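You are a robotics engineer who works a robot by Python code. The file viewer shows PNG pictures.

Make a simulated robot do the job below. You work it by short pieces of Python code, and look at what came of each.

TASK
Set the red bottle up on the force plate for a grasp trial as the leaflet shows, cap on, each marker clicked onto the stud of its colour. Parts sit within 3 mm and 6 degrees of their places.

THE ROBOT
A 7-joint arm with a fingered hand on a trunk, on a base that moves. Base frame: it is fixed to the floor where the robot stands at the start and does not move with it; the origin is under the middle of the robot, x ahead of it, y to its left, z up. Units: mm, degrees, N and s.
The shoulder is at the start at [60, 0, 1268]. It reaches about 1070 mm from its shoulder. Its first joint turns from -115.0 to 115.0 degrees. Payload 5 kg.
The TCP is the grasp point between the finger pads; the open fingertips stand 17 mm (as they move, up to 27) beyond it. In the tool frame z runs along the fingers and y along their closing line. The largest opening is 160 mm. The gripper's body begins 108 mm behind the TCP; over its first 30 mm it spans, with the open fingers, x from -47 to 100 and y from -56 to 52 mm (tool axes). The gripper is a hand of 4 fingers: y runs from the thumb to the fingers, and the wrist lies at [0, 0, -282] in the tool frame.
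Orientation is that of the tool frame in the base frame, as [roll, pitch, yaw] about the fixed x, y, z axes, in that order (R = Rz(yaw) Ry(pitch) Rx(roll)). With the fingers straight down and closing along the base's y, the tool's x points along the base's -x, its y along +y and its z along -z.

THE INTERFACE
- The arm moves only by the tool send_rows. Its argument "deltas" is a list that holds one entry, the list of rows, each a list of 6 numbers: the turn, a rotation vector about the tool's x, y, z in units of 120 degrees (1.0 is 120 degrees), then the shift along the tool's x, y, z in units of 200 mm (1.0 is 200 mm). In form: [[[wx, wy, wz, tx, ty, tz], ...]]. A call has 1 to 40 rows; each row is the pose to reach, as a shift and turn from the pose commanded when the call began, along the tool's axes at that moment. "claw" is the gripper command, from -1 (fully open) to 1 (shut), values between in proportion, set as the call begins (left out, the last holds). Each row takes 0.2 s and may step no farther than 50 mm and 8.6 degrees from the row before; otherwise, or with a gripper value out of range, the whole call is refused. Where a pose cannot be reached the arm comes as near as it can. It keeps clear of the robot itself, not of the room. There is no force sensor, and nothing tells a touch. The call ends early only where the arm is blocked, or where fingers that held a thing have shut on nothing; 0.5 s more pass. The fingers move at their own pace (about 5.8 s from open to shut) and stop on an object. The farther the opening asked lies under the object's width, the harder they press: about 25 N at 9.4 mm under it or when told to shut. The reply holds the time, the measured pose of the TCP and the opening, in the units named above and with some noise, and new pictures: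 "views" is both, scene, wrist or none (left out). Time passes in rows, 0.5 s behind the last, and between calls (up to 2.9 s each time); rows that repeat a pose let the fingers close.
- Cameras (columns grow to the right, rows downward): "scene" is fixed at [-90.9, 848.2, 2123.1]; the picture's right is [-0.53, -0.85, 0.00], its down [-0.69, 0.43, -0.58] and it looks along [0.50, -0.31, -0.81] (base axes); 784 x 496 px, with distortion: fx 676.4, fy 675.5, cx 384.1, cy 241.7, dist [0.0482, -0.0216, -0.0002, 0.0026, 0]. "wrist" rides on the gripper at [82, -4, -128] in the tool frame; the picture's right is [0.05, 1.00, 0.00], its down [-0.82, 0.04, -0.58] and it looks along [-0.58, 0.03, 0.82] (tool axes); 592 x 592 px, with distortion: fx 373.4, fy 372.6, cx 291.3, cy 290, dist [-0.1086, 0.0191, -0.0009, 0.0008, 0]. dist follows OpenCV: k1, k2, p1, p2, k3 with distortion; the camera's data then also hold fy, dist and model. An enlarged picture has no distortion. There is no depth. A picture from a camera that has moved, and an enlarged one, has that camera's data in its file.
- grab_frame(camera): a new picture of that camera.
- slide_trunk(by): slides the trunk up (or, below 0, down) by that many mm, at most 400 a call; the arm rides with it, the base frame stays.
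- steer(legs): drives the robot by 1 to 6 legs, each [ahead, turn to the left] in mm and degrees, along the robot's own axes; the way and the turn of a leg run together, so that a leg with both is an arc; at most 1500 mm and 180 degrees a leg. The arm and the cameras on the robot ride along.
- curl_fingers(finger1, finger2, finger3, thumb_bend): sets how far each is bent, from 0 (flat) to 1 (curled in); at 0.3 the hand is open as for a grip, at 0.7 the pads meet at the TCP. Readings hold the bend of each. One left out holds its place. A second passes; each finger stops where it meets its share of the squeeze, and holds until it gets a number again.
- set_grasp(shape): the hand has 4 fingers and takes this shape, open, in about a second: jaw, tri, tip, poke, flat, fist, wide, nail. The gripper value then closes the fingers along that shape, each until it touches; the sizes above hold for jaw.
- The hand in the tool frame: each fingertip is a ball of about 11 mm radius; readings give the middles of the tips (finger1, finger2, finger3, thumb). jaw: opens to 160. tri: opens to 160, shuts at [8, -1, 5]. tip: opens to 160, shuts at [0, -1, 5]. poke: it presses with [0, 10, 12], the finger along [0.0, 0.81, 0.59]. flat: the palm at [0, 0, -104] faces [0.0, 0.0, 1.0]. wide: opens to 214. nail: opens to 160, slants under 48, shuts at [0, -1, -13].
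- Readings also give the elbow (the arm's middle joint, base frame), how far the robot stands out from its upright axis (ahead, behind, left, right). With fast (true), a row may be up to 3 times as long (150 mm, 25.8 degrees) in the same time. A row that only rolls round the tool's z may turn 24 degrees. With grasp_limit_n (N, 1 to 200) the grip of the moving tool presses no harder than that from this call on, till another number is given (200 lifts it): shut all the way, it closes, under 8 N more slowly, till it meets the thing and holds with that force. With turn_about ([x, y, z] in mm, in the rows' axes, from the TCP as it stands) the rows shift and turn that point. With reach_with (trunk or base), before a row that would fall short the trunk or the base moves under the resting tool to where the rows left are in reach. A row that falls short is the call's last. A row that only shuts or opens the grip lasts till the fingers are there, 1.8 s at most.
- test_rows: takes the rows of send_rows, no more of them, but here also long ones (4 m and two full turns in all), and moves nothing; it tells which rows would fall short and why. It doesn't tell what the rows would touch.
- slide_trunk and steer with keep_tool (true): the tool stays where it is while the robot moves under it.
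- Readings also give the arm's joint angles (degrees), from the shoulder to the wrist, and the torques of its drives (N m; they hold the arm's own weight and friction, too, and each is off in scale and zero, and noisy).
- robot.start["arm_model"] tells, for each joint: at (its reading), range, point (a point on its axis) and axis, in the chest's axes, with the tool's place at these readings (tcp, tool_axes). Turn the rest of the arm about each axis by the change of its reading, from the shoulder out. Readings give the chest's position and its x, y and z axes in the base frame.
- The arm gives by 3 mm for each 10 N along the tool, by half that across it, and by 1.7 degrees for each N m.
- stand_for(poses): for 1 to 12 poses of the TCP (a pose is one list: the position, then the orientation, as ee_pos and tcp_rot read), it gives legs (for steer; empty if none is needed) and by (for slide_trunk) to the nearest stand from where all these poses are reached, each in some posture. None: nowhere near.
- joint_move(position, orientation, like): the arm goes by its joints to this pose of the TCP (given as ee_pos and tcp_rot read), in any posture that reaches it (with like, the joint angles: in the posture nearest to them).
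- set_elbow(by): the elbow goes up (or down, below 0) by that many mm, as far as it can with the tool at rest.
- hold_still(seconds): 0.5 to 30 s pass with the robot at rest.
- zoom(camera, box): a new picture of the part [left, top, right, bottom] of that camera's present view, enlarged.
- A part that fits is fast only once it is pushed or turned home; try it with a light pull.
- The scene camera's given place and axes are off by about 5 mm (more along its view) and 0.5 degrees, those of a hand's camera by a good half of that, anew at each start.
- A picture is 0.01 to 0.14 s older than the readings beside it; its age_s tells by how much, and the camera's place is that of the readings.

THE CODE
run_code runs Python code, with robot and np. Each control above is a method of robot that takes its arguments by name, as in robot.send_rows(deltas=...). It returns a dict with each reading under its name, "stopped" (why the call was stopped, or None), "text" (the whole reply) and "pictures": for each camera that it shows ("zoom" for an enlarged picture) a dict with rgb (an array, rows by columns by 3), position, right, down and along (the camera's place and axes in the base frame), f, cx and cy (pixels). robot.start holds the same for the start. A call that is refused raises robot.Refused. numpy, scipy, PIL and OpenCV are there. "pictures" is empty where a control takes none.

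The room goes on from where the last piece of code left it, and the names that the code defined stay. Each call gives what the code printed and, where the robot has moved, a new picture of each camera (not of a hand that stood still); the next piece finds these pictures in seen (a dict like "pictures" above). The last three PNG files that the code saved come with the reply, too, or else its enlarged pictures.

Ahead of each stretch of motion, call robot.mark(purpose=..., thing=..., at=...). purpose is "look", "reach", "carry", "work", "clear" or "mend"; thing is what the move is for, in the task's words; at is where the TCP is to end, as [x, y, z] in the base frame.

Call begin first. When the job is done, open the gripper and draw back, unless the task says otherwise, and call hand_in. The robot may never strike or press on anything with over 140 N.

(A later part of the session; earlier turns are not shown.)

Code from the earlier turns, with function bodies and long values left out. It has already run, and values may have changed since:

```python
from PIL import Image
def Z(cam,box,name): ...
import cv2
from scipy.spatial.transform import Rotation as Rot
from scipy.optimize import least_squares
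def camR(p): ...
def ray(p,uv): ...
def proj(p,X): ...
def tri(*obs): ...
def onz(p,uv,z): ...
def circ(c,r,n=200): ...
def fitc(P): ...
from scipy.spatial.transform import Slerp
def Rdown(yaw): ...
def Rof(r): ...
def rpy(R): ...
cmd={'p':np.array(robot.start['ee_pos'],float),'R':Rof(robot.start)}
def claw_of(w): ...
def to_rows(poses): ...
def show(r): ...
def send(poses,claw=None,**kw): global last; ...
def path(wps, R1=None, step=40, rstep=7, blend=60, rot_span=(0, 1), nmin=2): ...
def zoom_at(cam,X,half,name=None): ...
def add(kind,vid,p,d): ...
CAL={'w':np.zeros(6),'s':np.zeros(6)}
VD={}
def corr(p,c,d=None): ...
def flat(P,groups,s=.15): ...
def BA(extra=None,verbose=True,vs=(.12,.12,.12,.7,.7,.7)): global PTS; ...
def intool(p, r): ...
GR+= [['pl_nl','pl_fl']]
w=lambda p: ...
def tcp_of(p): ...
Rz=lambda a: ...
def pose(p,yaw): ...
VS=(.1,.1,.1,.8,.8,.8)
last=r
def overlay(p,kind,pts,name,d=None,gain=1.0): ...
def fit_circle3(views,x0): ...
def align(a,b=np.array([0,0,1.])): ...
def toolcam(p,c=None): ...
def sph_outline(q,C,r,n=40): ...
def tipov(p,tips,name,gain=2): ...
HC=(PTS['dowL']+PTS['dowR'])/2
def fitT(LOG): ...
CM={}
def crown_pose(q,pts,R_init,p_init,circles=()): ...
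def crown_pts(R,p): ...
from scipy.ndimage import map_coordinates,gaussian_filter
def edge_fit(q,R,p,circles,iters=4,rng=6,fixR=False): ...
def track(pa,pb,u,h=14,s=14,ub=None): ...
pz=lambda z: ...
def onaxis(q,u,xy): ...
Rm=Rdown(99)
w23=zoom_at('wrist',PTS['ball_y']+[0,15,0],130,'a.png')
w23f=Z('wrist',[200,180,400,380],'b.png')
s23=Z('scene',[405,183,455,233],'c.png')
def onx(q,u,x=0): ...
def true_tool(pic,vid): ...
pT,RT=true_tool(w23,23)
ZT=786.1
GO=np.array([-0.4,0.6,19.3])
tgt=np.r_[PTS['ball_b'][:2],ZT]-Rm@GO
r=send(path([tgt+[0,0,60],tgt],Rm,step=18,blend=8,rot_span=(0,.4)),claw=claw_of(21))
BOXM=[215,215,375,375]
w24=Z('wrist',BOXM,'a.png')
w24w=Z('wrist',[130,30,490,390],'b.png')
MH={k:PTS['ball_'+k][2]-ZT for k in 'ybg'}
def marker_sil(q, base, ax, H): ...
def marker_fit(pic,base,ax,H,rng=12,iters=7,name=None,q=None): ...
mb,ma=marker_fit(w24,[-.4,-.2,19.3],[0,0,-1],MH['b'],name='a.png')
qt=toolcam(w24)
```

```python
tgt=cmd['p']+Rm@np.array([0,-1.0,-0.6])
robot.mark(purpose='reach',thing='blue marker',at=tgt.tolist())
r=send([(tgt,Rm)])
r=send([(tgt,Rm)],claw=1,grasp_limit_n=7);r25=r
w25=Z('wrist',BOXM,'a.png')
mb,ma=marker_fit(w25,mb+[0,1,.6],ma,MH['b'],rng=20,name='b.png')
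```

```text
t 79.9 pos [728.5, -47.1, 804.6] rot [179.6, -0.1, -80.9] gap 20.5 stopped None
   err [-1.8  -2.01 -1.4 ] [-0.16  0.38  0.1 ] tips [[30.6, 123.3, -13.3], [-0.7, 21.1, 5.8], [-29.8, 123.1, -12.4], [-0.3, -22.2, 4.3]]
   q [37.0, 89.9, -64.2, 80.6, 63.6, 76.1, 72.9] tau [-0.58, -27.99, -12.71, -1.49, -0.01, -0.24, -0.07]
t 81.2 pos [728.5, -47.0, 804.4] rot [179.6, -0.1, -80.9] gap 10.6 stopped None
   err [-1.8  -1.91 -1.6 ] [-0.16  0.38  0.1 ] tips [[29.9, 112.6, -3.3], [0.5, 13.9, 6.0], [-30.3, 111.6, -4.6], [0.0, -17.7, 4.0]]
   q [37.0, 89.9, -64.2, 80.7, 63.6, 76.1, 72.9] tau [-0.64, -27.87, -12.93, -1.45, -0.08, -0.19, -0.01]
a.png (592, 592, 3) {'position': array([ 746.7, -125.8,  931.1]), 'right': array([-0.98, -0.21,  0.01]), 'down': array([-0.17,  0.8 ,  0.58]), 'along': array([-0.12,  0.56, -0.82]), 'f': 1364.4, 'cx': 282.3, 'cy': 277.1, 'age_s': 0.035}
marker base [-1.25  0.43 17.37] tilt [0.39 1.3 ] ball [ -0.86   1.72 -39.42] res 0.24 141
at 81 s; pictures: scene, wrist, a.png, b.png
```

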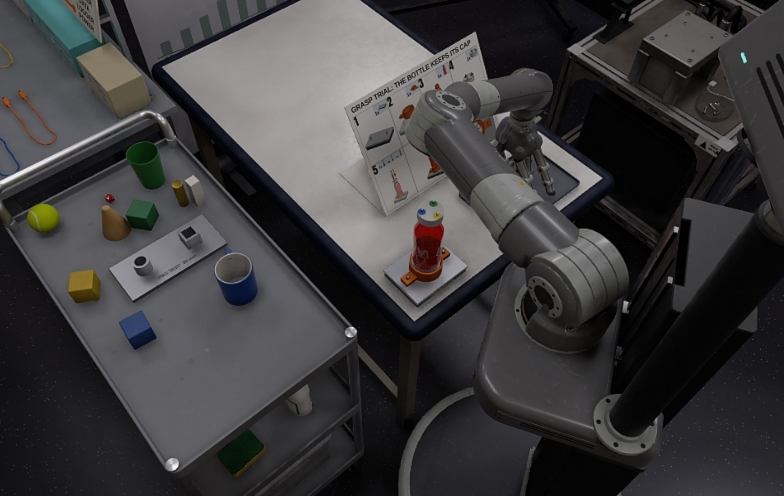

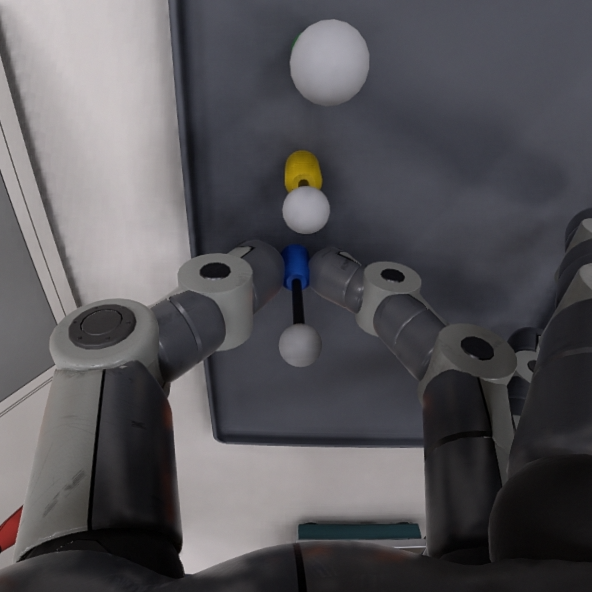

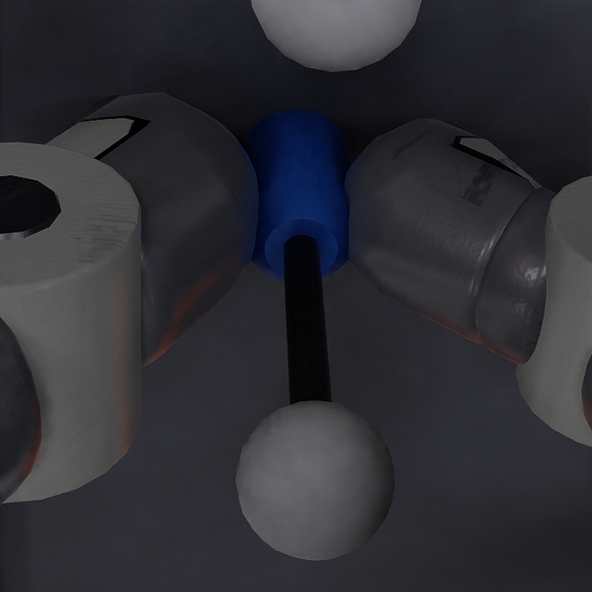

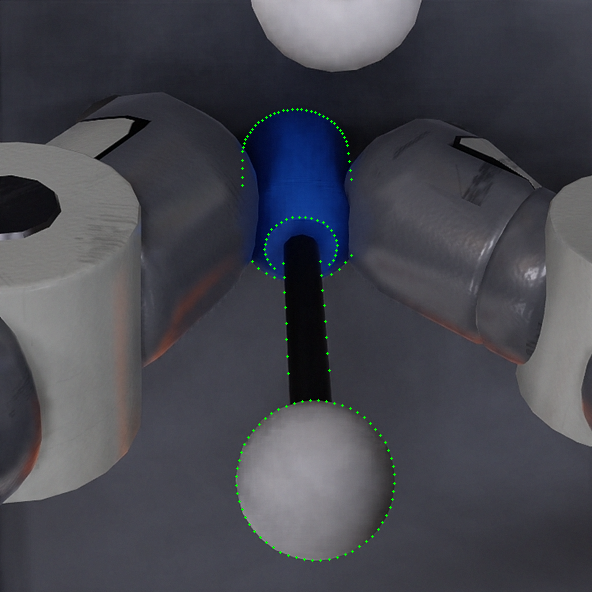

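```python
cmd['p']=cmd['p']+[-1.2,-1.0,-1.2];cmd['R']=Rot.from_rotvec([-0.1,0.3,0],degrees=True).as_matrix()@cmd['R']
def place_pose(S,yaw,mb,ma,up=np.array([0,0,1.])):
    R=Rdown(yaw);R=align(R@ma,up)@R;return np.array(S)-R@mb,R
tgt,Rt=place_pose(PTS['c1_b']+[0,0,8],80,mb,ma)
ps=path([cmd['p']+[0,0,130],[690,90,1095],tgt+[0,0,30],tgt],Rt,step=40,blend=60,rot_span=(.2,.9))
print(len(ps),robot.test_rows(deltas=[to_rows(ps+[(tgt-[0,0,25],Rt)])])['text'])
robot.mark(purpose='carry',thing='blue marker',at=(tgt-[0,0,17]).tolist())
r=send(ps,grasp_limit_n=14);r26=r
w26=Z('wrist',BOXM,'a.png')
w26c=zoom_at('wrist',np.mean([PTS['c1_'+k] for k in 'ybg'],0)-[0,0,12],85,'b.png')
w26p=zoom_at('wrist',[HC[0],HC[1],815],125,'c.png')
mb,ma=marker_fit(w26,mb,ma,MH['b'],rng=20)
```

```text
17 every row is in reach
fingertips at the last pose, as now bent (base frame): [[486.0, 309.0, 1043.0], [587.0, 321.0, 1030.0], [497.0, 368.0, 1042.0], [618.0, 316.0, 1031.0]]
t 85.1 pos [602.4, 318.4, 1061.4] rot [178.8, -0.4, -99.9] gap 10.0 stopped None
   err [ 0.24 -1.66  1.62] [-0.02 -0.1   0.1 ] tips [[29.1, 95.5, 4.8], [0.5, 13.9, 6.0], [-29.7, 95.2, 4.4], [-0.6, -15.8, 2.5]]
   q [-30.4, 71.7, -94.4, 131.3, 42.1, 98.1, 99.5] tau [0.12, -16.51, -11.38, -5.01, -0.02, -0.18, 0.0]
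a.png (592, 592, 3) {'position': array([ 594.5,  237.1, 1190.5]), 'right': array([-0.99,  0.12,  0.02]), 'down': array([0.11, 0.81, 0.57]), 'along': array([ 0.05,  0.57, -0.82]), 'f': 1364.4, 'cx': 282.3, 'cy': 277.1, 'age_s': 0.056}
marker base [-1.45  0.18 17.13] tilt [0.38 2.78] ball [ -1.07   2.93 -39.61] res 0.23 147
at 85 s; pictures: scene, wrist, a.png, b.png, c.png
```

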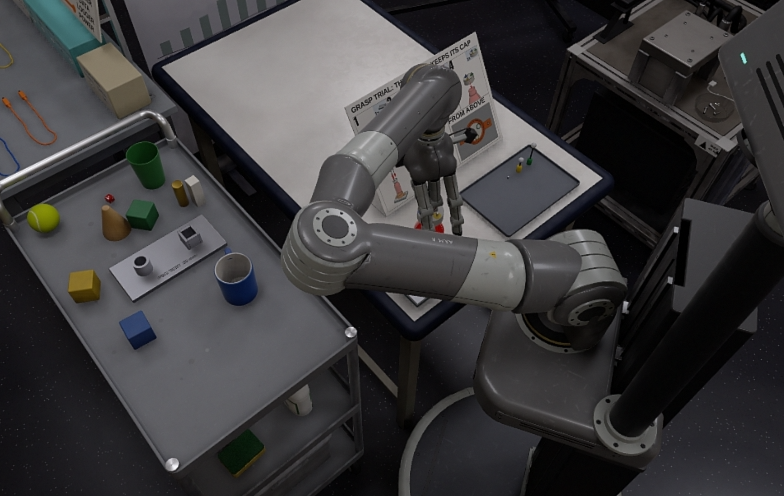

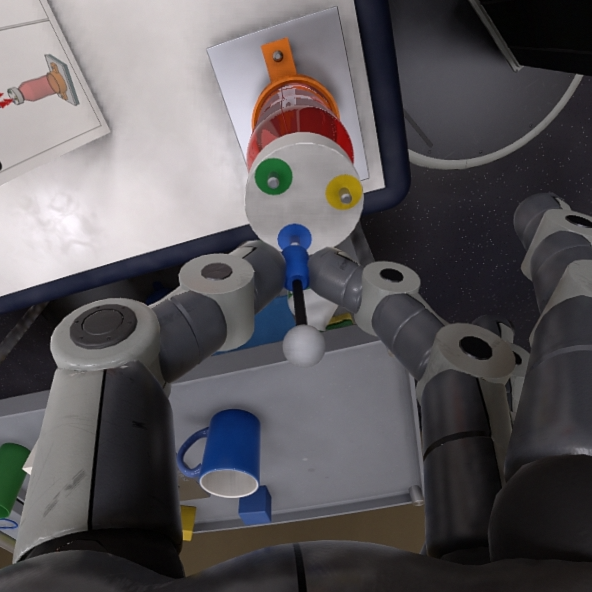

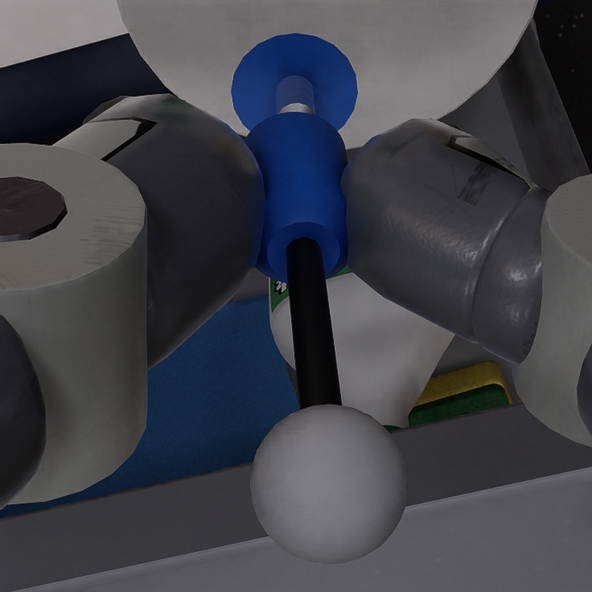

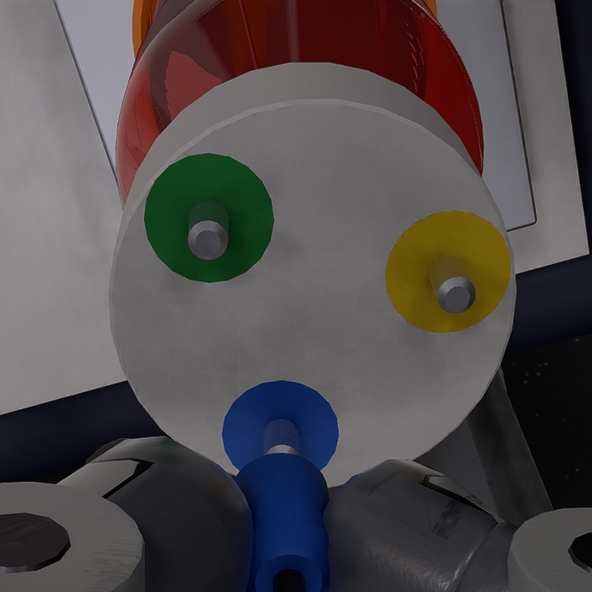

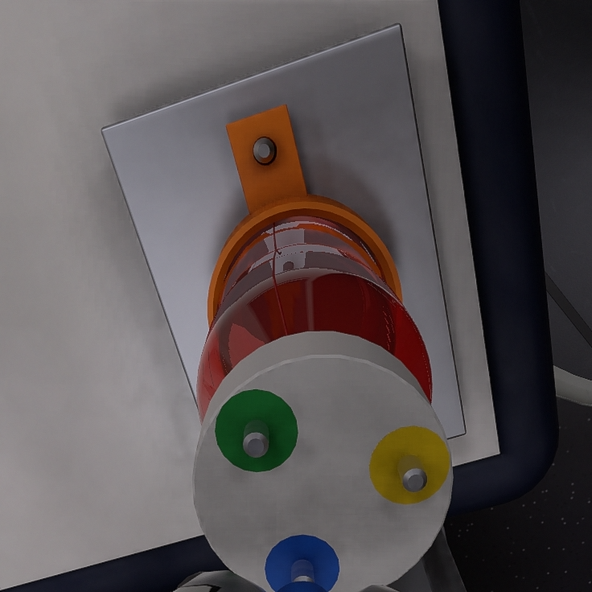

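```python
add('w',26,w26p,{'pl_fr':(101,128.5),'pl_nr':(401,23),'pl_nl':(466.5,435),'dowR':(263.5,151)})
add('w',26,w26c,{'c1_g':(208,243),'c1_y':(458,296)})
BA(lambda P:flat(P,GR),verbose=['ball','c1'],vs=VS)
pT,RT=true_tool(w26,26);print(pT-cmd['p'],Rot.from_matrix(RT@cmd['R'].T).as_rotvec(degrees=True))
CW=np.mean([PTS['c1_'+k] for k in 'ybg'],0)-[0,0,8.7]
CCb=[(CM['disc_'+k],8.45,None,60) for k in 'yg']+[(CM['disc_b'],8.45,lambda u,d:d[1]<15,60)]+[(CM['stud_'+k],1.55,None,24) for k in 'yg']+[((0,0,-21.4),27.95,lambda u,d:d[1]<-0.5*abs(d[0]),120),((0,0,-.5),27.95,lambda u,d:0<d[1]<130,120)]
Rcr,pcr,e,n=edge_fit(toolcam(w26c),RT.T@Rz(190),RT.T@(CW-pT),CCb,iters=6,rng=8)
print('crown world',RT@pcr+pT,(RT@Rcr)[:,2]*57.3,Rot.from_matrix(RT@Rcr).as_euler('xyz',degrees=True)[2],e,n)
St=pcr+Rcr@CM['stud_b'];print('stud world',RT@St+pT,'marker base world',RT@mb+pT,'axis',RT@ma*57.3)
print(proj(toolcam(w26),pcr+Rcr@CM['disc_b']))
```

```text
wrist [-0.18  0.03 -0.25 -1.95 -1.45 -0.07] +- [0.05 0.05 0.06 0.33 1.56 2.19]
scene [-0.2   0.14 -0.46  3.91 -2.67 -6.25] +- [0.08 0.07 0.06 1.86 2.5  2.93]
rms 0.7334097959153131 [('tabn1', 'w', 1, 3.0), ('dowL', 'w', 9, 2.6)]
view 0 [-0.06  0.05 -0.1  -0.22 -0.03 -0.08]
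view 1 [ 0.01 -0.02 -0.01 -1.18 -0.89  0.5 ]
view 2 [ 0.01 -0.12 -0.04  0.89  0.08  0.79]
view 4 [ 0.07 -0.04 -0.08  0.98 -0.01  0.32]
view 5 [-0.02 -0.05 -0.05 -0.41  1.01 -0.35]
view 7 [-0.01 -0.    0.01  0.2  -0.03 -0.56]
view 8 [ 0.01  0.02  0.1   0.54 -0.33 -0.31]
view 9 [ 0.02  0.08  0.04 -0.55 -0.16 -0.06]
view 11 [0.01 0.01 0.01 0.07 0.19 0.14]
view 13 [ 0.04 -0.   -0.02 -0.79  0.85  0.05]
view 14 [-0.01 -0.   -0.04  0.2  -0.37 -1.02]
view 16 [-0.02  0.05  0.06 -0.35 -0.39  0.22]
view 17 [ 0.01 -0.02  0.05  0.4   0.09  0.65]
view 22 [-0.02  0.07 -0.01 -0.05 -0.29  0.7 ]
view 23 [-0.04 -0.    0.02 -0.15 -0.79 -0.45]
view 24 [ 0.    0.01  0.03  0.08  0.59 -0.33]
view 26 [-0.02 -0.05  0.04  0.31  0.7  -0.3 ]
ball_g [ 741.11 -123.91  857.11] [0.41 0.4  2.72]
ball_y [734.88 -84.49 829.1 ] [0.38 0.37 2.72]
ball_b [728.59 -45.05 842.97] [0.35 0.36 2.7 ]
c1_b [ 601.55  321.   1034.36] [0.36 0.37 2.67]
c1_g [ 607.43  288.66 1034.43] [0.34 0.34 2.67]
c1_y [ 576.53  299.72 1034.33] [0.36 0.35 2.67]
[ 0.39 -1.42  1.85] [-0.11 -0.24  0.05]
crown world [ 595.32  303.38 1024.94] [-0.08  0.07 57.3 ] -169.9074231635473 0.23936443111903605 267
stud world [ 601.77  321.25 1033.63] marker base world [ 602.29  320.01 1044.5 ] axis [-1.69  0.38 57.27]
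[294.02  91.38]
at 85 s; pictures: none, as the robot has not moved
```

```python
cmd['p'],cmd['R']=pT,RT
tgt,Rt=place_pose([601.66,321.1,1025.2],80,mb,ma)
robot.mark(purpose='work',thing='blue marker',at=tgt.tolist())
sl=Slerp([0,1],Rot.from_matrix([RT,Rt]))
ps=[(tgt+[0,0,dz],Rt) for dz in (16,13,10.5,8,5,2,-1,-3)]
r=send(ps);r27=r
w27=Z('wrist',BOXM,'a.png')
w27c=zoom_at('wrist',CW-[0,0,3],90,'b.png')
def state(wm,wc,k,CCx,mb,ma):
    mb,ma=marker_fit(wm,mb,ma,MH[k],rng=24,iters=9)
    p_,_=tcp_of(wc);p_=(p_+np.array(last['ee_pos']))/2;R_=cmd['R']
    Rcr,pcr,e,n=edge_fit(toolcam(wc),R_.T@Rz(190),R_.T@(CW-p_),CCx,iters=9,rng=20)
    print('crown',R_@pcr+p_,(R_@Rcr)[:,2]*57.3,Rot.from_matrix(R_@Rcr).as_euler('xyz',degrees=True)[2],round(e,2),n)
    print('marker base in crown frame, from its place',Rcr.T@(mb-pcr)-CM['disc_'+k],'axis',Rcr.T@ma*57.3)
    return mb,ma
mb,ma=state(w27,w27c,'b',CCb,mb,ma)
```

```text
t 87.0 pos [600.4, 319.7, 1040.5] rot [177.3, -0.2, -99.9] gap 10.2 stopped None
   err [-2.02  0.09  1.19] [ 0.17 -0.11  0.09] tips [[29.1, 95.5, 4.8], [0.5, 13.9, 6.0], [-29.7, 95.2, 4.4], [-0.6, -15.8, 2.5]]
   q [-29.0, 73.1, -91.3, 130.8, 44.1, 97.9, 99.3] tau [-0.66, -16.06, -9.35, -2.38, -0.29, -0.36, 0.01]
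a.png (592, 592, 3) {'position': array([ 595.5,  238.1, 1168.9]), 'right': array([-0.99,  0.12,  0.05]), 'down': array([0.12, 0.81, 0.58]), 'along': array([ 0.03,  0.58, -0.82]), 'f': 1364.4, 'cx': 282.3, 'cy': 277.1, 'age_s': 0.033}
marker base [ 0.53  0.14 16.72] tilt [-1.92  2.81] ball [ -1.37   2.92 -39.99] res 0.33 121
crown [ 592.89  303.26 1024.99] [ 0.41  0.28 57.3 ] -169.32723828432046 0.34 257
marker base in crown frame, from its place [ 0.38  1.77 -0.88] axis [-0.32 -1.97 57.27]
at 87 s; pictures: scene, wrist, a.png, b.png
```

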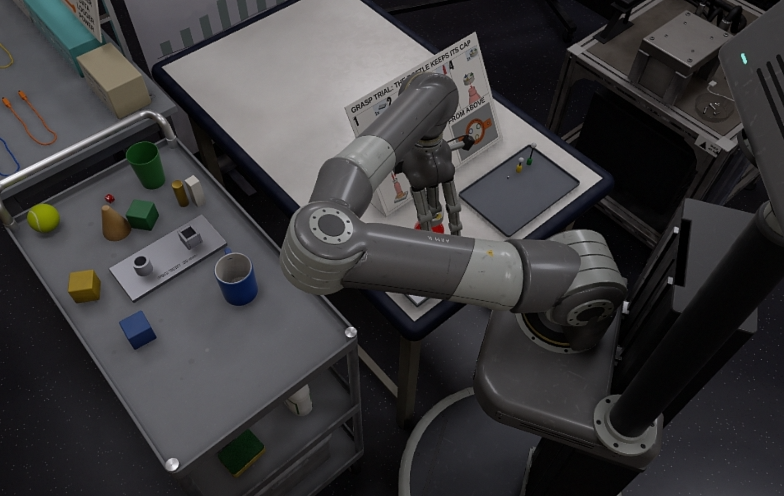

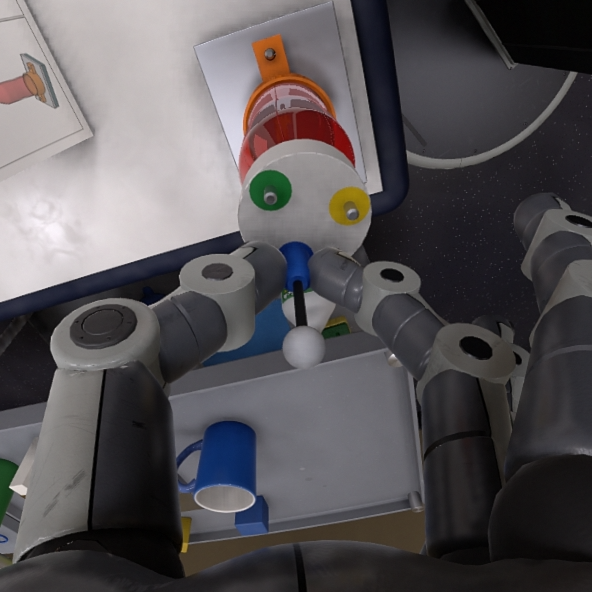

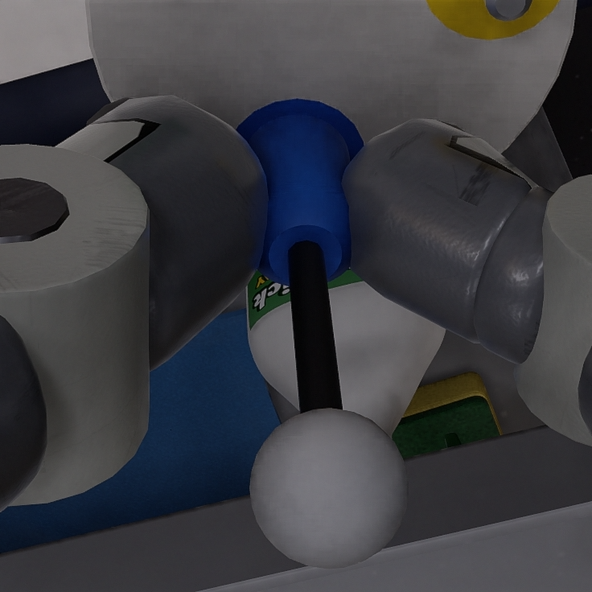

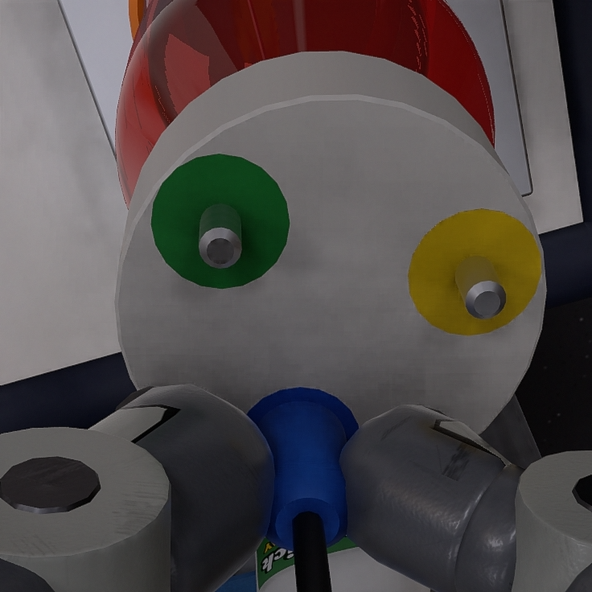

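```python
def state(wm,wc,k,CCx,mb,ma):
    # the ball alone, by its outline; then the crown
    q=toolcam(wm);C=mb+ma*MH[k];g=gaussian_filter(cv2.cvtColor(wm['rgb'],cv2.COLOR_RGB2GRAY).astype(float),.8)
    mb2,ma2=marker_fit(wm,mb,ma,MH[k],rng=8,iters=8)
    p_,_=tcp_of(wc);p_=(p_+np.array(last['ee_pos']))/2;R_=cmd['R']
    Rcr,pcr,e,n=edge_fit(toolcam(wc),R_.T@Rz(190),R_.T@(CW-p_),CCx,iters=9,rng=20)
    print('crown',R_@pcr+p_,'in tool',pcr,(R_@Rcr)[:,2]*57.3,Rot.from_matrix(R_@Rcr).as_euler('xyz',degrees=True)[2],round(e,2),n)
    print('   from its place: base',Rcr.T@(mb2-pcr)-CM['disc_'+k],'ball',Rcr.T@(mb2+ma2*MH[k]-pcr)-CM['disc_'+k]-[0,0,MH[k]])
    return mb2,ma2
mb,ma=state(w27,w27c,'b',CCb,np.array([-1.5,0.18,16.7]),np.array([0.003,0.0485,-1]))
BOXC=[215,125,395,305]
robot.mark(purpose='work',thing='blue marker',at=tgt.tolist())
r=send([(tgt+[0,0,dz],Rt) for dz in (-4.5,-6)])
wm=robot.zoom(camera='wrist',box=BOXM)['pictures']['zoom'];wcc=Z('wrist',BOXC,'a.png');mb,ma=state(wm,wcc,'b',CCb,mb,ma)
r=send([(tgt+[0,0,dz],Rt) for dz in (-3,0,2.5)])
wm=Z('wrist',BOXM,'c.png');wcc=Z('wrist',BOXC,'b.png');mb,ma=state(wm,wcc,'b',CCb,mb,ma)
```

```text
marker base [-1.82  0.54 16.78] tilt [0.43 2.4 ] ball [ -1.39   2.92 -39.98] res 0.3 141
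crown [ 592.89  303.26 1024.99] in tool [17.49  3.52 15.99] [ 0.41  0.28 57.3 ] -169.32723828432046 0.34 257
   from its place: base [-0.07 -0.57 -0.93] ball [ 0.05 -0.2  -0.93]
t 87.5 pos [601.3, 320.0, 1040.4] rot [177.5, -0.2, -99.8] gap 10.2 stopped None
   err [-1.12  0.39  4.09] [ 0.13 -0.3   0.19] tips [[29.1, 95.5, 4.8], [0.5, 13.9, 6.0], [-29.7, 95.2, 4.4], [-0.6, -15.8, 2.5]]
   q [-29.0, 73.2, -91.3, 130.8, 44.3, 97.8, 99.4] tau [0.08, -14.7, -7.02, -2.17, -0.28, -0.31, 0.08]
a.png (592, 592, 3) {'position': array([ 597.1,  238.4, 1168.4]), 'right': array([-0.99,  0.12,  0.04]), 'down': array([0.12, 0.81, 0.58]), 'along': array([ 0.03,  0.58, -0.82]), 'f': 1193.0, 'cx': 250.8, 'cy': 543.4, 'age_s': 0.044}
marker base [-1.8   0.9  16.33] tilt [0.28 2.01] ball [ -1.53   2.89 -40.45] res 0.28 136
crown [ 593.92  303.7  1025.14] in tool [17.41  3.96 15.55] [ 0.76  0.33 57.29] -169.59827239976454 0.32 256
   from its place: base [-0.04 -0.5  -0.86] ball [ 0.   -0.14 -0.86]
t 88.8 pos [600.1, 320.2, 1044.0] rot [177.1, -0.3, -99.8] gap 10.3 stopped None
   err [-2.32  0.59 -0.81] [0.1  0.11 0.19] tips [[29.1, 95.5, 4.8], [0.5, 13.9, 6.0], [-29.7, 95.2, 4.4], [-0.6, -15.8, 2.5]]
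   q [-29.2, 72.8, -91.6, 130.8, 43.4, 98.0, 99.5] tau [-0.77, -17.7, -11.95, -3.74, -0.26, -0.19, -0.01]
c.png (592, 592, 3) {'position': array([ 597.2,  237.9, 1170.6]), 'right': array([-0.99,  0.12,  0.05]), 'down': array([0.13, 0.81, 0.58]), 'along': array([ 0.03,  0.58, -0.82]), 'f': 1364.4, 'cx': 282.3, 'cy': 277.1, 'age_s': 0.027}
b.png (592, 592, 3) {'position': array([ 597.2,  237.9, 1170.6]), 'right': array([-0.99,  0.12,  0.05]), 'down': array([0.13, 0.81, 0.58]), 'along': array([ 0.03,  0.58, -0.82]), 'f': 1193.0, 'cx': 250.8, 'cy': 543.4, 'age_s': 0.027}
marker base [-2.2   0.3  17.23] tilt [1.66 2.93] ball [ -0.55   3.2  -39.48] res 0.34 141
crown [ 593.52  303.91 1026.77] in tool [17.09  3.44 16.87] [-0.36 -0.96 57.29] -169.88418906356907 0.3 254
   from its place: base [-0.05 -0.57 -0.99] ball [ 0.01 -0.3  -0.99]
at 89 s; pictures: scene, wrist, a.png, c.png, b.png
```

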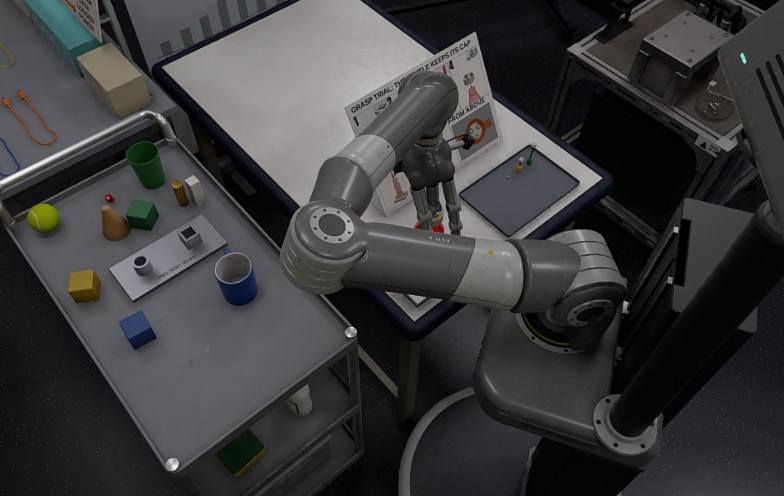

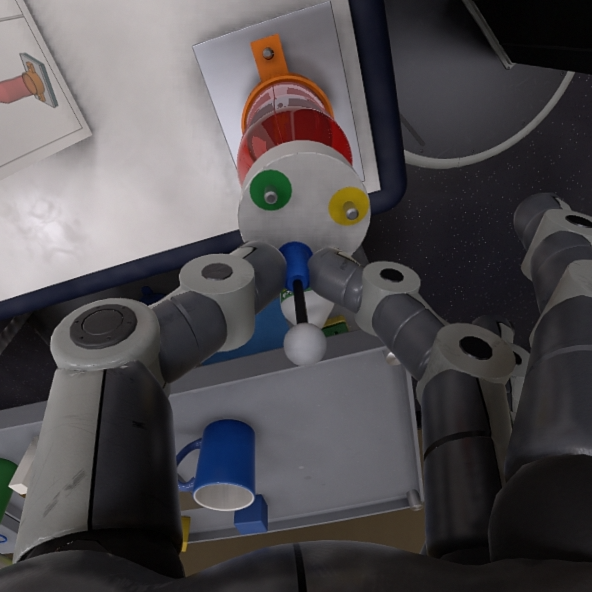

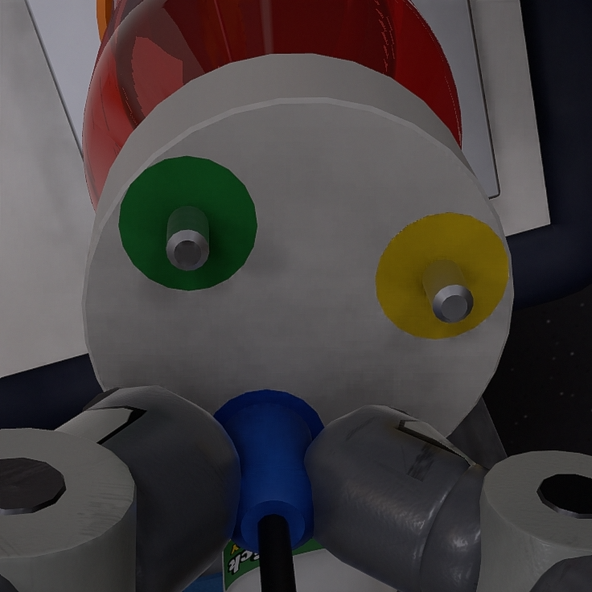

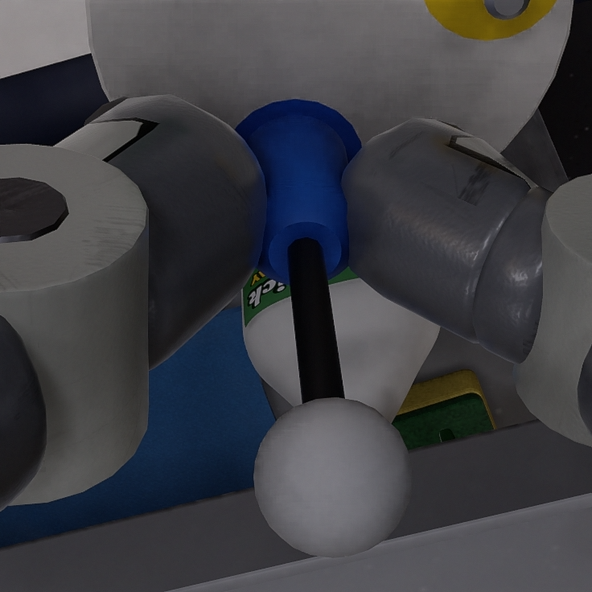

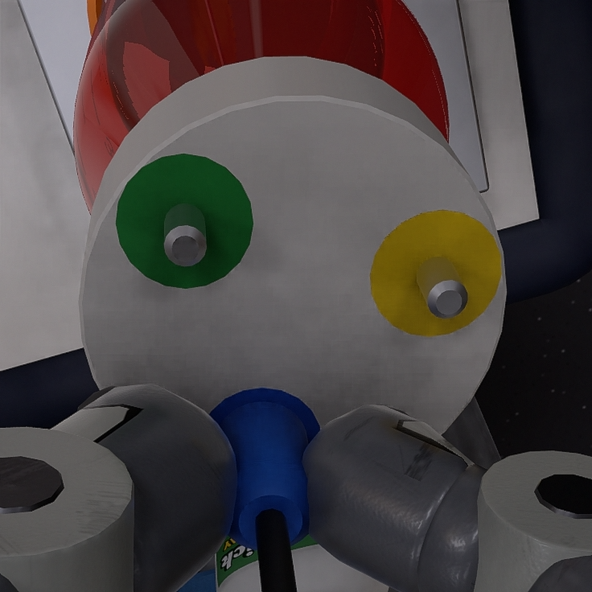

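```python
robot.mark(purpose='work',thing='blue marker',at=tgt.tolist())
pr=tgt+[0.8,0,-1.8]
r=send([(pr,Rt)])
robot.mark(purpose='clear',thing='blue marker',at=(pr+[0,0,95]).tolist())
r=send([(pr,Rt)],claw=claw_of(28))
wcc=Z('wrist',BOXC,'a.png');wm=robot.zoom(camera='wrist',box=BOXM)['pictures']['zoom'];state(wm,wcc,'b',CCb,np.array([-1.8,1,15.5]),np.array([0.005,0.045,-1]))
Rm=Rdown(115)
GO=np.array([-0.4,1.0,19.5])
hov=np.r_[PTS['ball_g'][:2],ZT+90]-Rm@GO
ps=path([pr+[0,0,135],[735,-100,1080],hov+[0,0,40],hov],Rm,step=42,blend=50,rot_span=(.2,.85))
for p,R in ps[:7]:print(p)
print(len(ps),robot.test_rows(deltas=[to_rows(ps+[(hov-[0,0,90],Rm)])])['text'])
```

```text
t 89.4 pos [601.6, 320.3, 1041.4] rot [177.2, -0.3, -99.8] gap 10.3 stopped None
   err [-1.62  0.69  0.89] [0.09 0.01 0.19] tips [[29.1, 95.5, 4.8], [0.5, 13.9, 6.0], [-29.7, 95.2, 4.4], [-0.6, -15.8, 2.5]]
   q [-28.9, 73.0, -91.3, 130.7, 44.0, 97.9, 99.5] tau [-0.7, -16.48, -10.39, -3.11, -0.18, -0.35, 0.07]
t 90.9 pos [601.0, 319.7, 1039.7] rot [177.1, -0.3, -99.9] gap 31.7 stopped None
   err [-2.22  0.09 -0.81] [0.1  0.11 0.09] tips [[30.1, 122.9, -13.9], [-0.4, 26.5, 7.0], [-29.9, 123.3, -14.4], [0.5, -29.5, 3.7]]
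   q [-28.9, 73.1, -91.1, 130.7, 44.1, 97.8, 99.4] tau [-0.15, -17.51, -11.89, -3.89, -0.13, -0.19, 0.02]
a.png (592, 592, 3) {'position': array([ 597.1,  237.8, 1167.7]), 'right': array([-0.99,  0.12,  0.05]), 'down': array([0.13, 0.81, 0.58]), 'along': array([ 0.03,  0.58, -0.82]), 'f': 1193.0, 'cx': 250.8, 'cy': 543.4, 'age_s': 0.038}
marker base [-3.32  1.58 18.49] tilt [0.56 0.92] ball [ -2.77   2.49 -38.31] res 1.17 49
crown [ 595.87  300.62 1026.21] in tool [19.69  1.21 13.71] [ 1.68 -1.01 57.27] -172.25457886020718 0.28 268
   from its place: base [ 2.94 -5.51 -5.21] ball [ 2.76 -6.   -5.21]
[ 603.22  319.61 1056.53]
[ 603.22  319.61 1088.55]
[ 603.24  319.53 1128.58]
[ 608.12  304.02 1163.07]
[ 619.86  266.64 1163.46]
[ 631.58  229.32 1154.96]
[ 643.3   191.99 1146.46]
20 every row is in reach
fingertips at the last pose, as now bent (base frame): [[641.0, -202.0, 817.0], [716.0, -134.0, 797.0], [615.0, -148.0, 817.0], [766.0, -110.0, 799.0]]
at 91 s; pictures: scene, wrist, a.png
```

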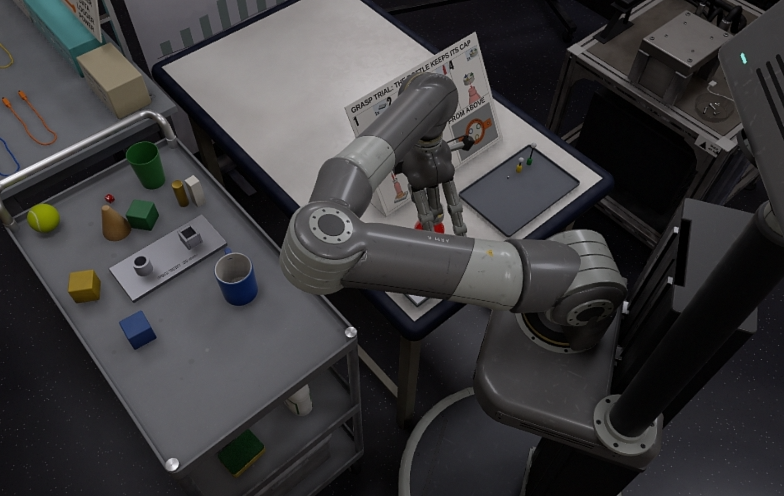

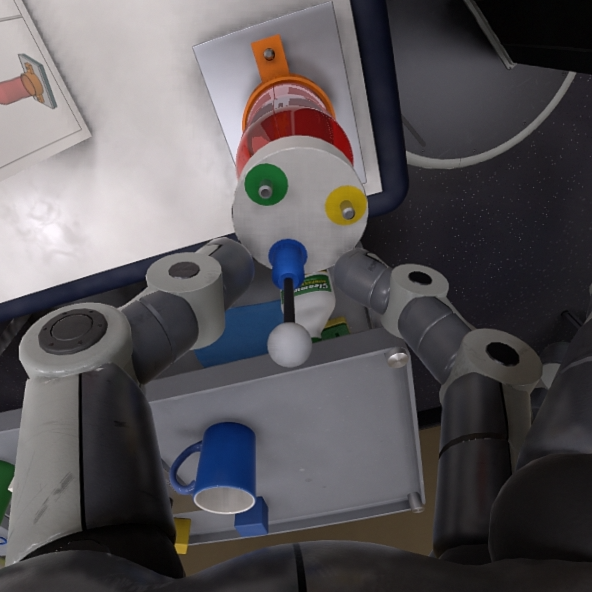

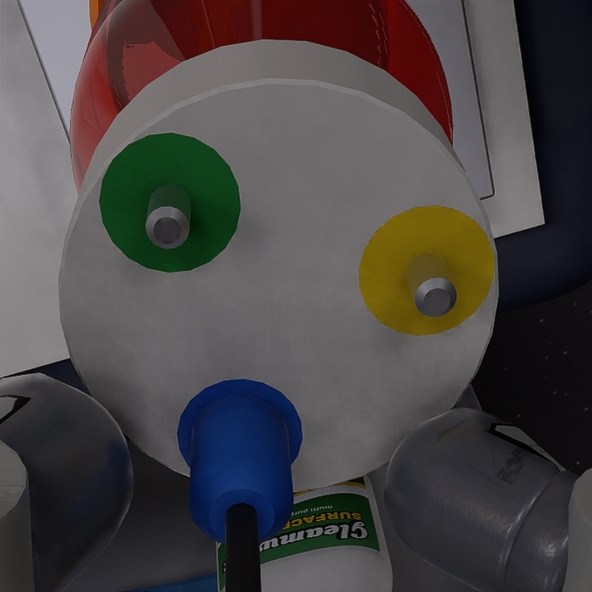

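```python
Rm=Rdown(99)
hov=np.r_[PTS['ball_g'][:2],ZT+90]-Rm@GO
save=dict(cmd);cmd['p']=pr+[1,-.5,7]
ps=path([pr+[2,-1,125],[735,-100,1080],hov+[0,0,40],hov],Rm,step=42,blend=45,rot_span=(.2,.85))
cmd.update(save)
ps=[(pr+[0,0,2],Rt),(pr+[1,-.5,7],Rt)]+ps
robot.mark(purpose='reach',thing='green marker',at=(hov-[0,0,90]).tolist())
r=send(ps);r30=r
w30=zoom_at('wrist',PTS['ball_g']+[0,5,-25],70,'a.png')
s30=Z('scene',[400,172,460,232],'b.png')
s30b=Z('scene',[380,170,480,300],'c.png')
print(tcp_of(w30))
qs=corr(s30,CAL['s'])
CCs=[(CM['disc_'+k],8.45,None,60) for k in 'yg']+[(CM['stud_'+k],1.55,None,24) for k in 'yg']+[((0,0,-21.4),27.95,lambda u,d:d[1]>0.3*abs(d[0]),120),((0,0,-.5),27.95,None,120)]
for pic in (s23,s30):
    a=edge_fit(corr(pic,CAL['s']),Rz(190),CW,CCs,iters=7,rng=10);print(a[1],a[0][:,2]*57.3,Rot.from_matrix(a[0]).as_euler('xyz',degrees=True)[2],a[2:])
```

```text
t 95.6 pos [739.9, -121.6, 892.5] rot [179.7, 0.2, -80.9] gap 29.0 stopped None
   err [-2.26  2.55 -3.1 ] [0.15 0.33 0.1 ] tips [[29.8, 125.0, -15.3], [-0.9, 25.4, 5.9], [-29.4, 123.7, -15.4], [-0.1, -26.2, 3.8]]
   q [47.6, 81.9, -64.1, 70.6, 49.0, 81.8, 74.3] tau [-0.64, -30.62, -12.28, -4.39, -0.2, -0.18, -0.01]
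b.png (501, 784, 3) {'position': array([ -90.9,  848.2, 2123.1]), 'right': array([-0.53, -0.85,  0.  ]), 'down': array([-0.69,  0.43, -0.58]), 'along': array([ 0.5 , -0.31, -0.81]), 'f': 5644.1, 'cx': 9.8, 'cy': 582.0, 'age_s': 0.03}
c.png (501, 784, 3) {'position': array([ -90.9,  848.2, 2123.1]), 'right': array([-0.53, -0.85,  0.  ]), 'down': array([-0.69,  0.43, -0.58]), 'along': array([ 0.5 , -0.31, -0.81]), 'f': 2606.6, 'cx': 215.4, 'cy': 276.3, 'age_s': 0.03}
(array([ 740.24, -122.49,  891.76]), array([ 0.24, -0.24, 98.97]))
[ 598.11  300.95 1021.17] [-0.15  0.34 57.3 ] -169.78176377817823 (np.float64(0.36327022915164503), 332)
[ 595.09  302.1  1023.13] [-0.23  0.24 57.3 ] -171.42073003579537 (np.float64(0.2300291664086185), 319)
at 96 s; pictures: scene, wrist, a.png, b.png, c.png
```

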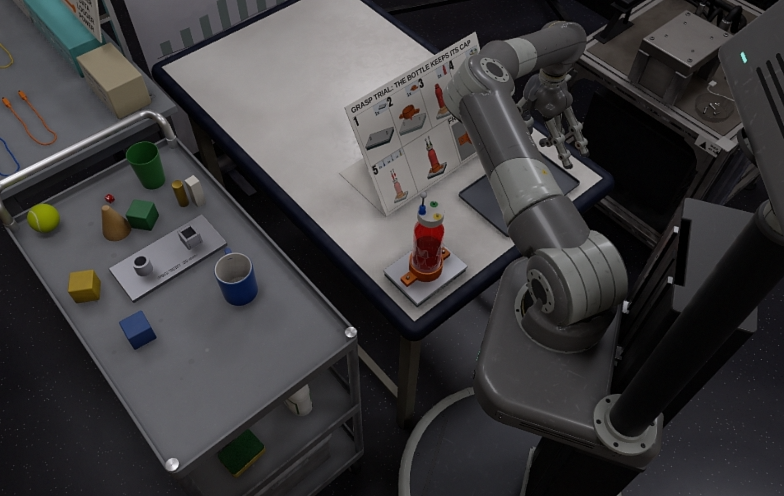

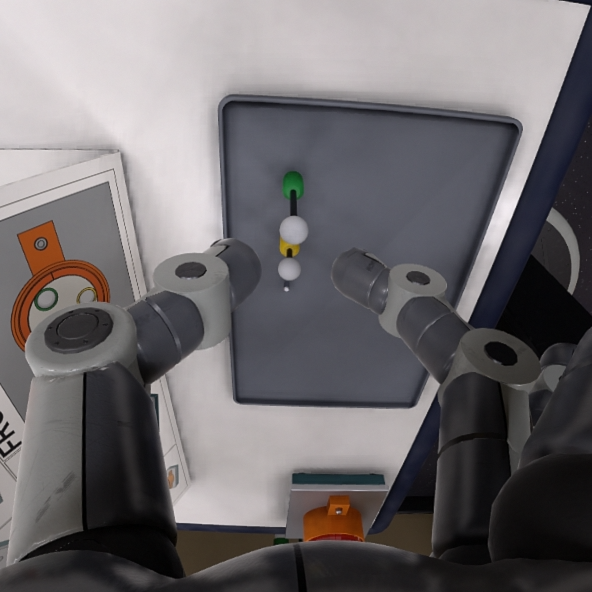

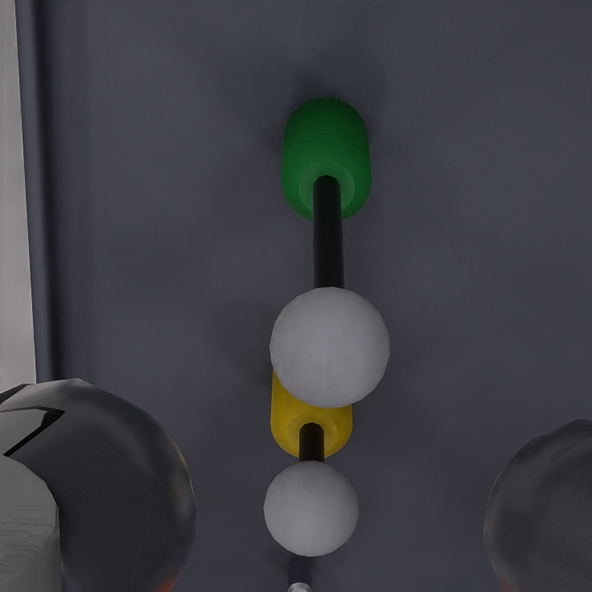

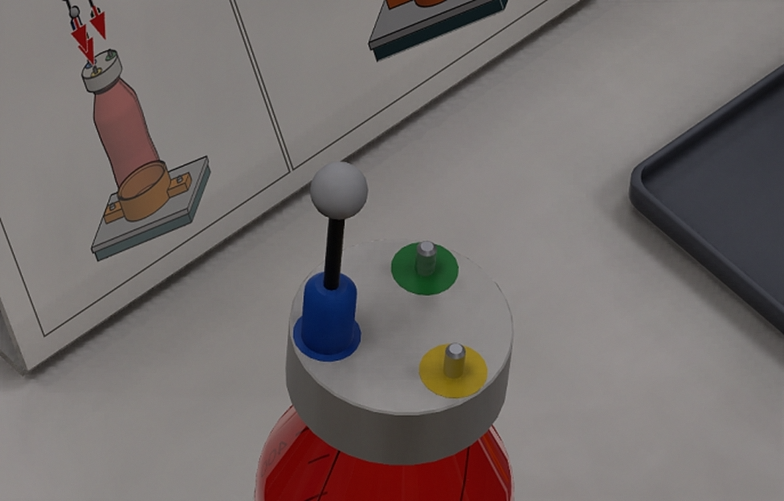

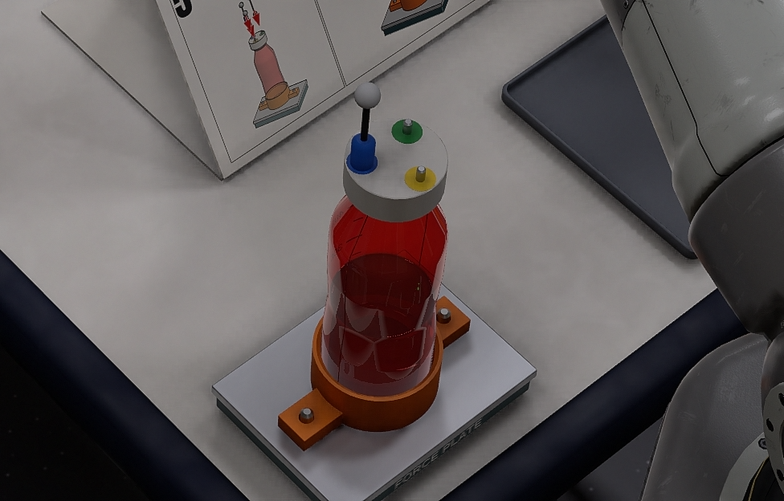

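```python
add('w',30,w30,{'ball_g':(329.5,347.5),'ball_y':(311,508.5)})
BA(lambda P:flat(P,GR),verbose=['ball'],vs=VS)
pT,RT=true_tool(w30,30);print(pT-cmd['p'],Rot.from_matrix(RT@cmd['R'].T).as_rotvec(degrees=True))
MB=np.r_[PTS['ball_g'][:2],ZT];print(RT.T@(MB-pT))
marker_fit(w30,RT.T@(MB-pT),[0,0,-1],MH['g'],rng=8)
cmd['p'],cmd['R']=pT,RT
GO=np.array([-0.3,1.2,20.2])
tgt=MB-Rm@GO
robot.mark(purpose='reach',thing='green marker',at=tgt.tolist())
r=send(path([tgt+[0,0,72],tgt],Rm,step=18,blend=8,rot_span=(0,.4)),claw=claw_of(21));r31=r
BOXM=[205,220,385,400]
w31=Z('wrist',BOXM,'a.png')
mb,ma=marker_fit(w31,GO,[0,0,-1],MH['g'],rng=20,iters=9,name='b.png')
```

```text
wrist [-0.17  0.02 -0.24 -1.96 -1.41  0.02] +- [0.05 0.05 0.06 0.33 1.56 2.19]
scene [-0.2   0.15 -0.45  3.55 -2.78 -6.2 ] +- [0.08 0.07 0.06 1.83 2.5  2.92]
rms 0.7300438742371346 [('tabn1', 'w', 1, 3.0), ('dowL', 'w', 9, 2.6)]
view 0 [-0.05  0.06 -0.1  -0.34 -0.1  -0.07]
view 1 [ 0.01 -0.02 -0.02 -1.28 -0.97  0.41]
view 2 [ 0.01 -0.12 -0.04  0.77 -0.    0.7 ]
view 4 [ 0.07 -0.04 -0.07  0.98  0.03  0.3 ]
view 5 [-0.01 -0.04 -0.05 -0.41  1.06 -0.37]
view 7 [-0.01 -0.    0.02  0.22 -0.01 -0.55]
view 8 [ 0.01  0.02  0.11  0.56 -0.31 -0.31]
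view 9 [ 0.01  0.07  0.04 -0.5  -0.16 -0.06]
view 11 [0.01 0.01 0.01 0.1  0.19 0.13]
view 13 [ 0.04 -0.01 -0.03 -0.8   0.71 -0.01]
view 14 [-0.02 -0.01 -0.04  0.21 -0.51 -1.11]
view 16 [-0.02  0.05  0.06 -0.35 -0.43  0.22]
view 17 [ 0.01 -0.02  0.05  0.4   0.05  0.65]
view 22 [-0.02  0.07 -0.01 -0.05 -0.34  0.7 ]
view 23 [-0.05  0.    0.02 -0.21 -1.01 -0.49]
view 24 [-0.    0.01  0.03  0.02  0.32 -0.37]
view 26 [-0.02 -0.05  0.04  0.26  0.66 -0.31]
view 30 [ 0.04 -0.01 -0.01  0.31  0.96  0.36]
ball_g [ 741.04 -124.11  856.89] [0.38 0.38 2.71]
ball_y [734.81 -84.65 828.9 ] [0.36 0.36 2.71]
ball_b [728.53 -45.19 842.8 ] [0.33 0.34 2.7 ]
[-1.57  2.72 -3.43] [ 0.24  0.27 -0.04]
[  3.23  -0.44 106.06]
marker base [  2.61  -0.36 107.15] tilt [-0.16  0.17] ball [ 2.42 -0.16 36.2 ] res 0.25 148
t 97.4 pos [741.6, -126.1, 806.7] rot [180.0, 0.1, -81.0] gap 20.8 stopped None
   err [-0.67 -1.88  0.4 ] [0.1  0.02 0.  ] tips [[29.7, 123.0, -14.3], [-0.2, 20.7, 7.4], [-29.9, 124.0, -14.6], [0.2, -22.9, 4.3]]
   q [50.4, 90.3, -61.8, 64.3, 55.7, 76.4, 77.3] tau [-0.81, -32.01, -11.3, -3.69, 0.02, -0.23, -0.01]
a.png (592, 592, 3) {'position': array([ 759.9, -206. ,  933.6]), 'right': array([-0.98, -0.21,  0.  ]), 'down': array([-0.17,  0.8 ,  0.58]), 'along': array([-0.12,  0.56, -0.82]), 'f': 1208.0, 'cx': 283.8, 'cy': 229.1, 'age_s': 0.051}
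marker base [-2.46  1.78 21.04] tilt [ 0.25 -0.1 ] ball [ -2.15   1.65 -49.91] res 0.27 145
at 97 s; pictures: scene, wrist, a.png, b.png
```

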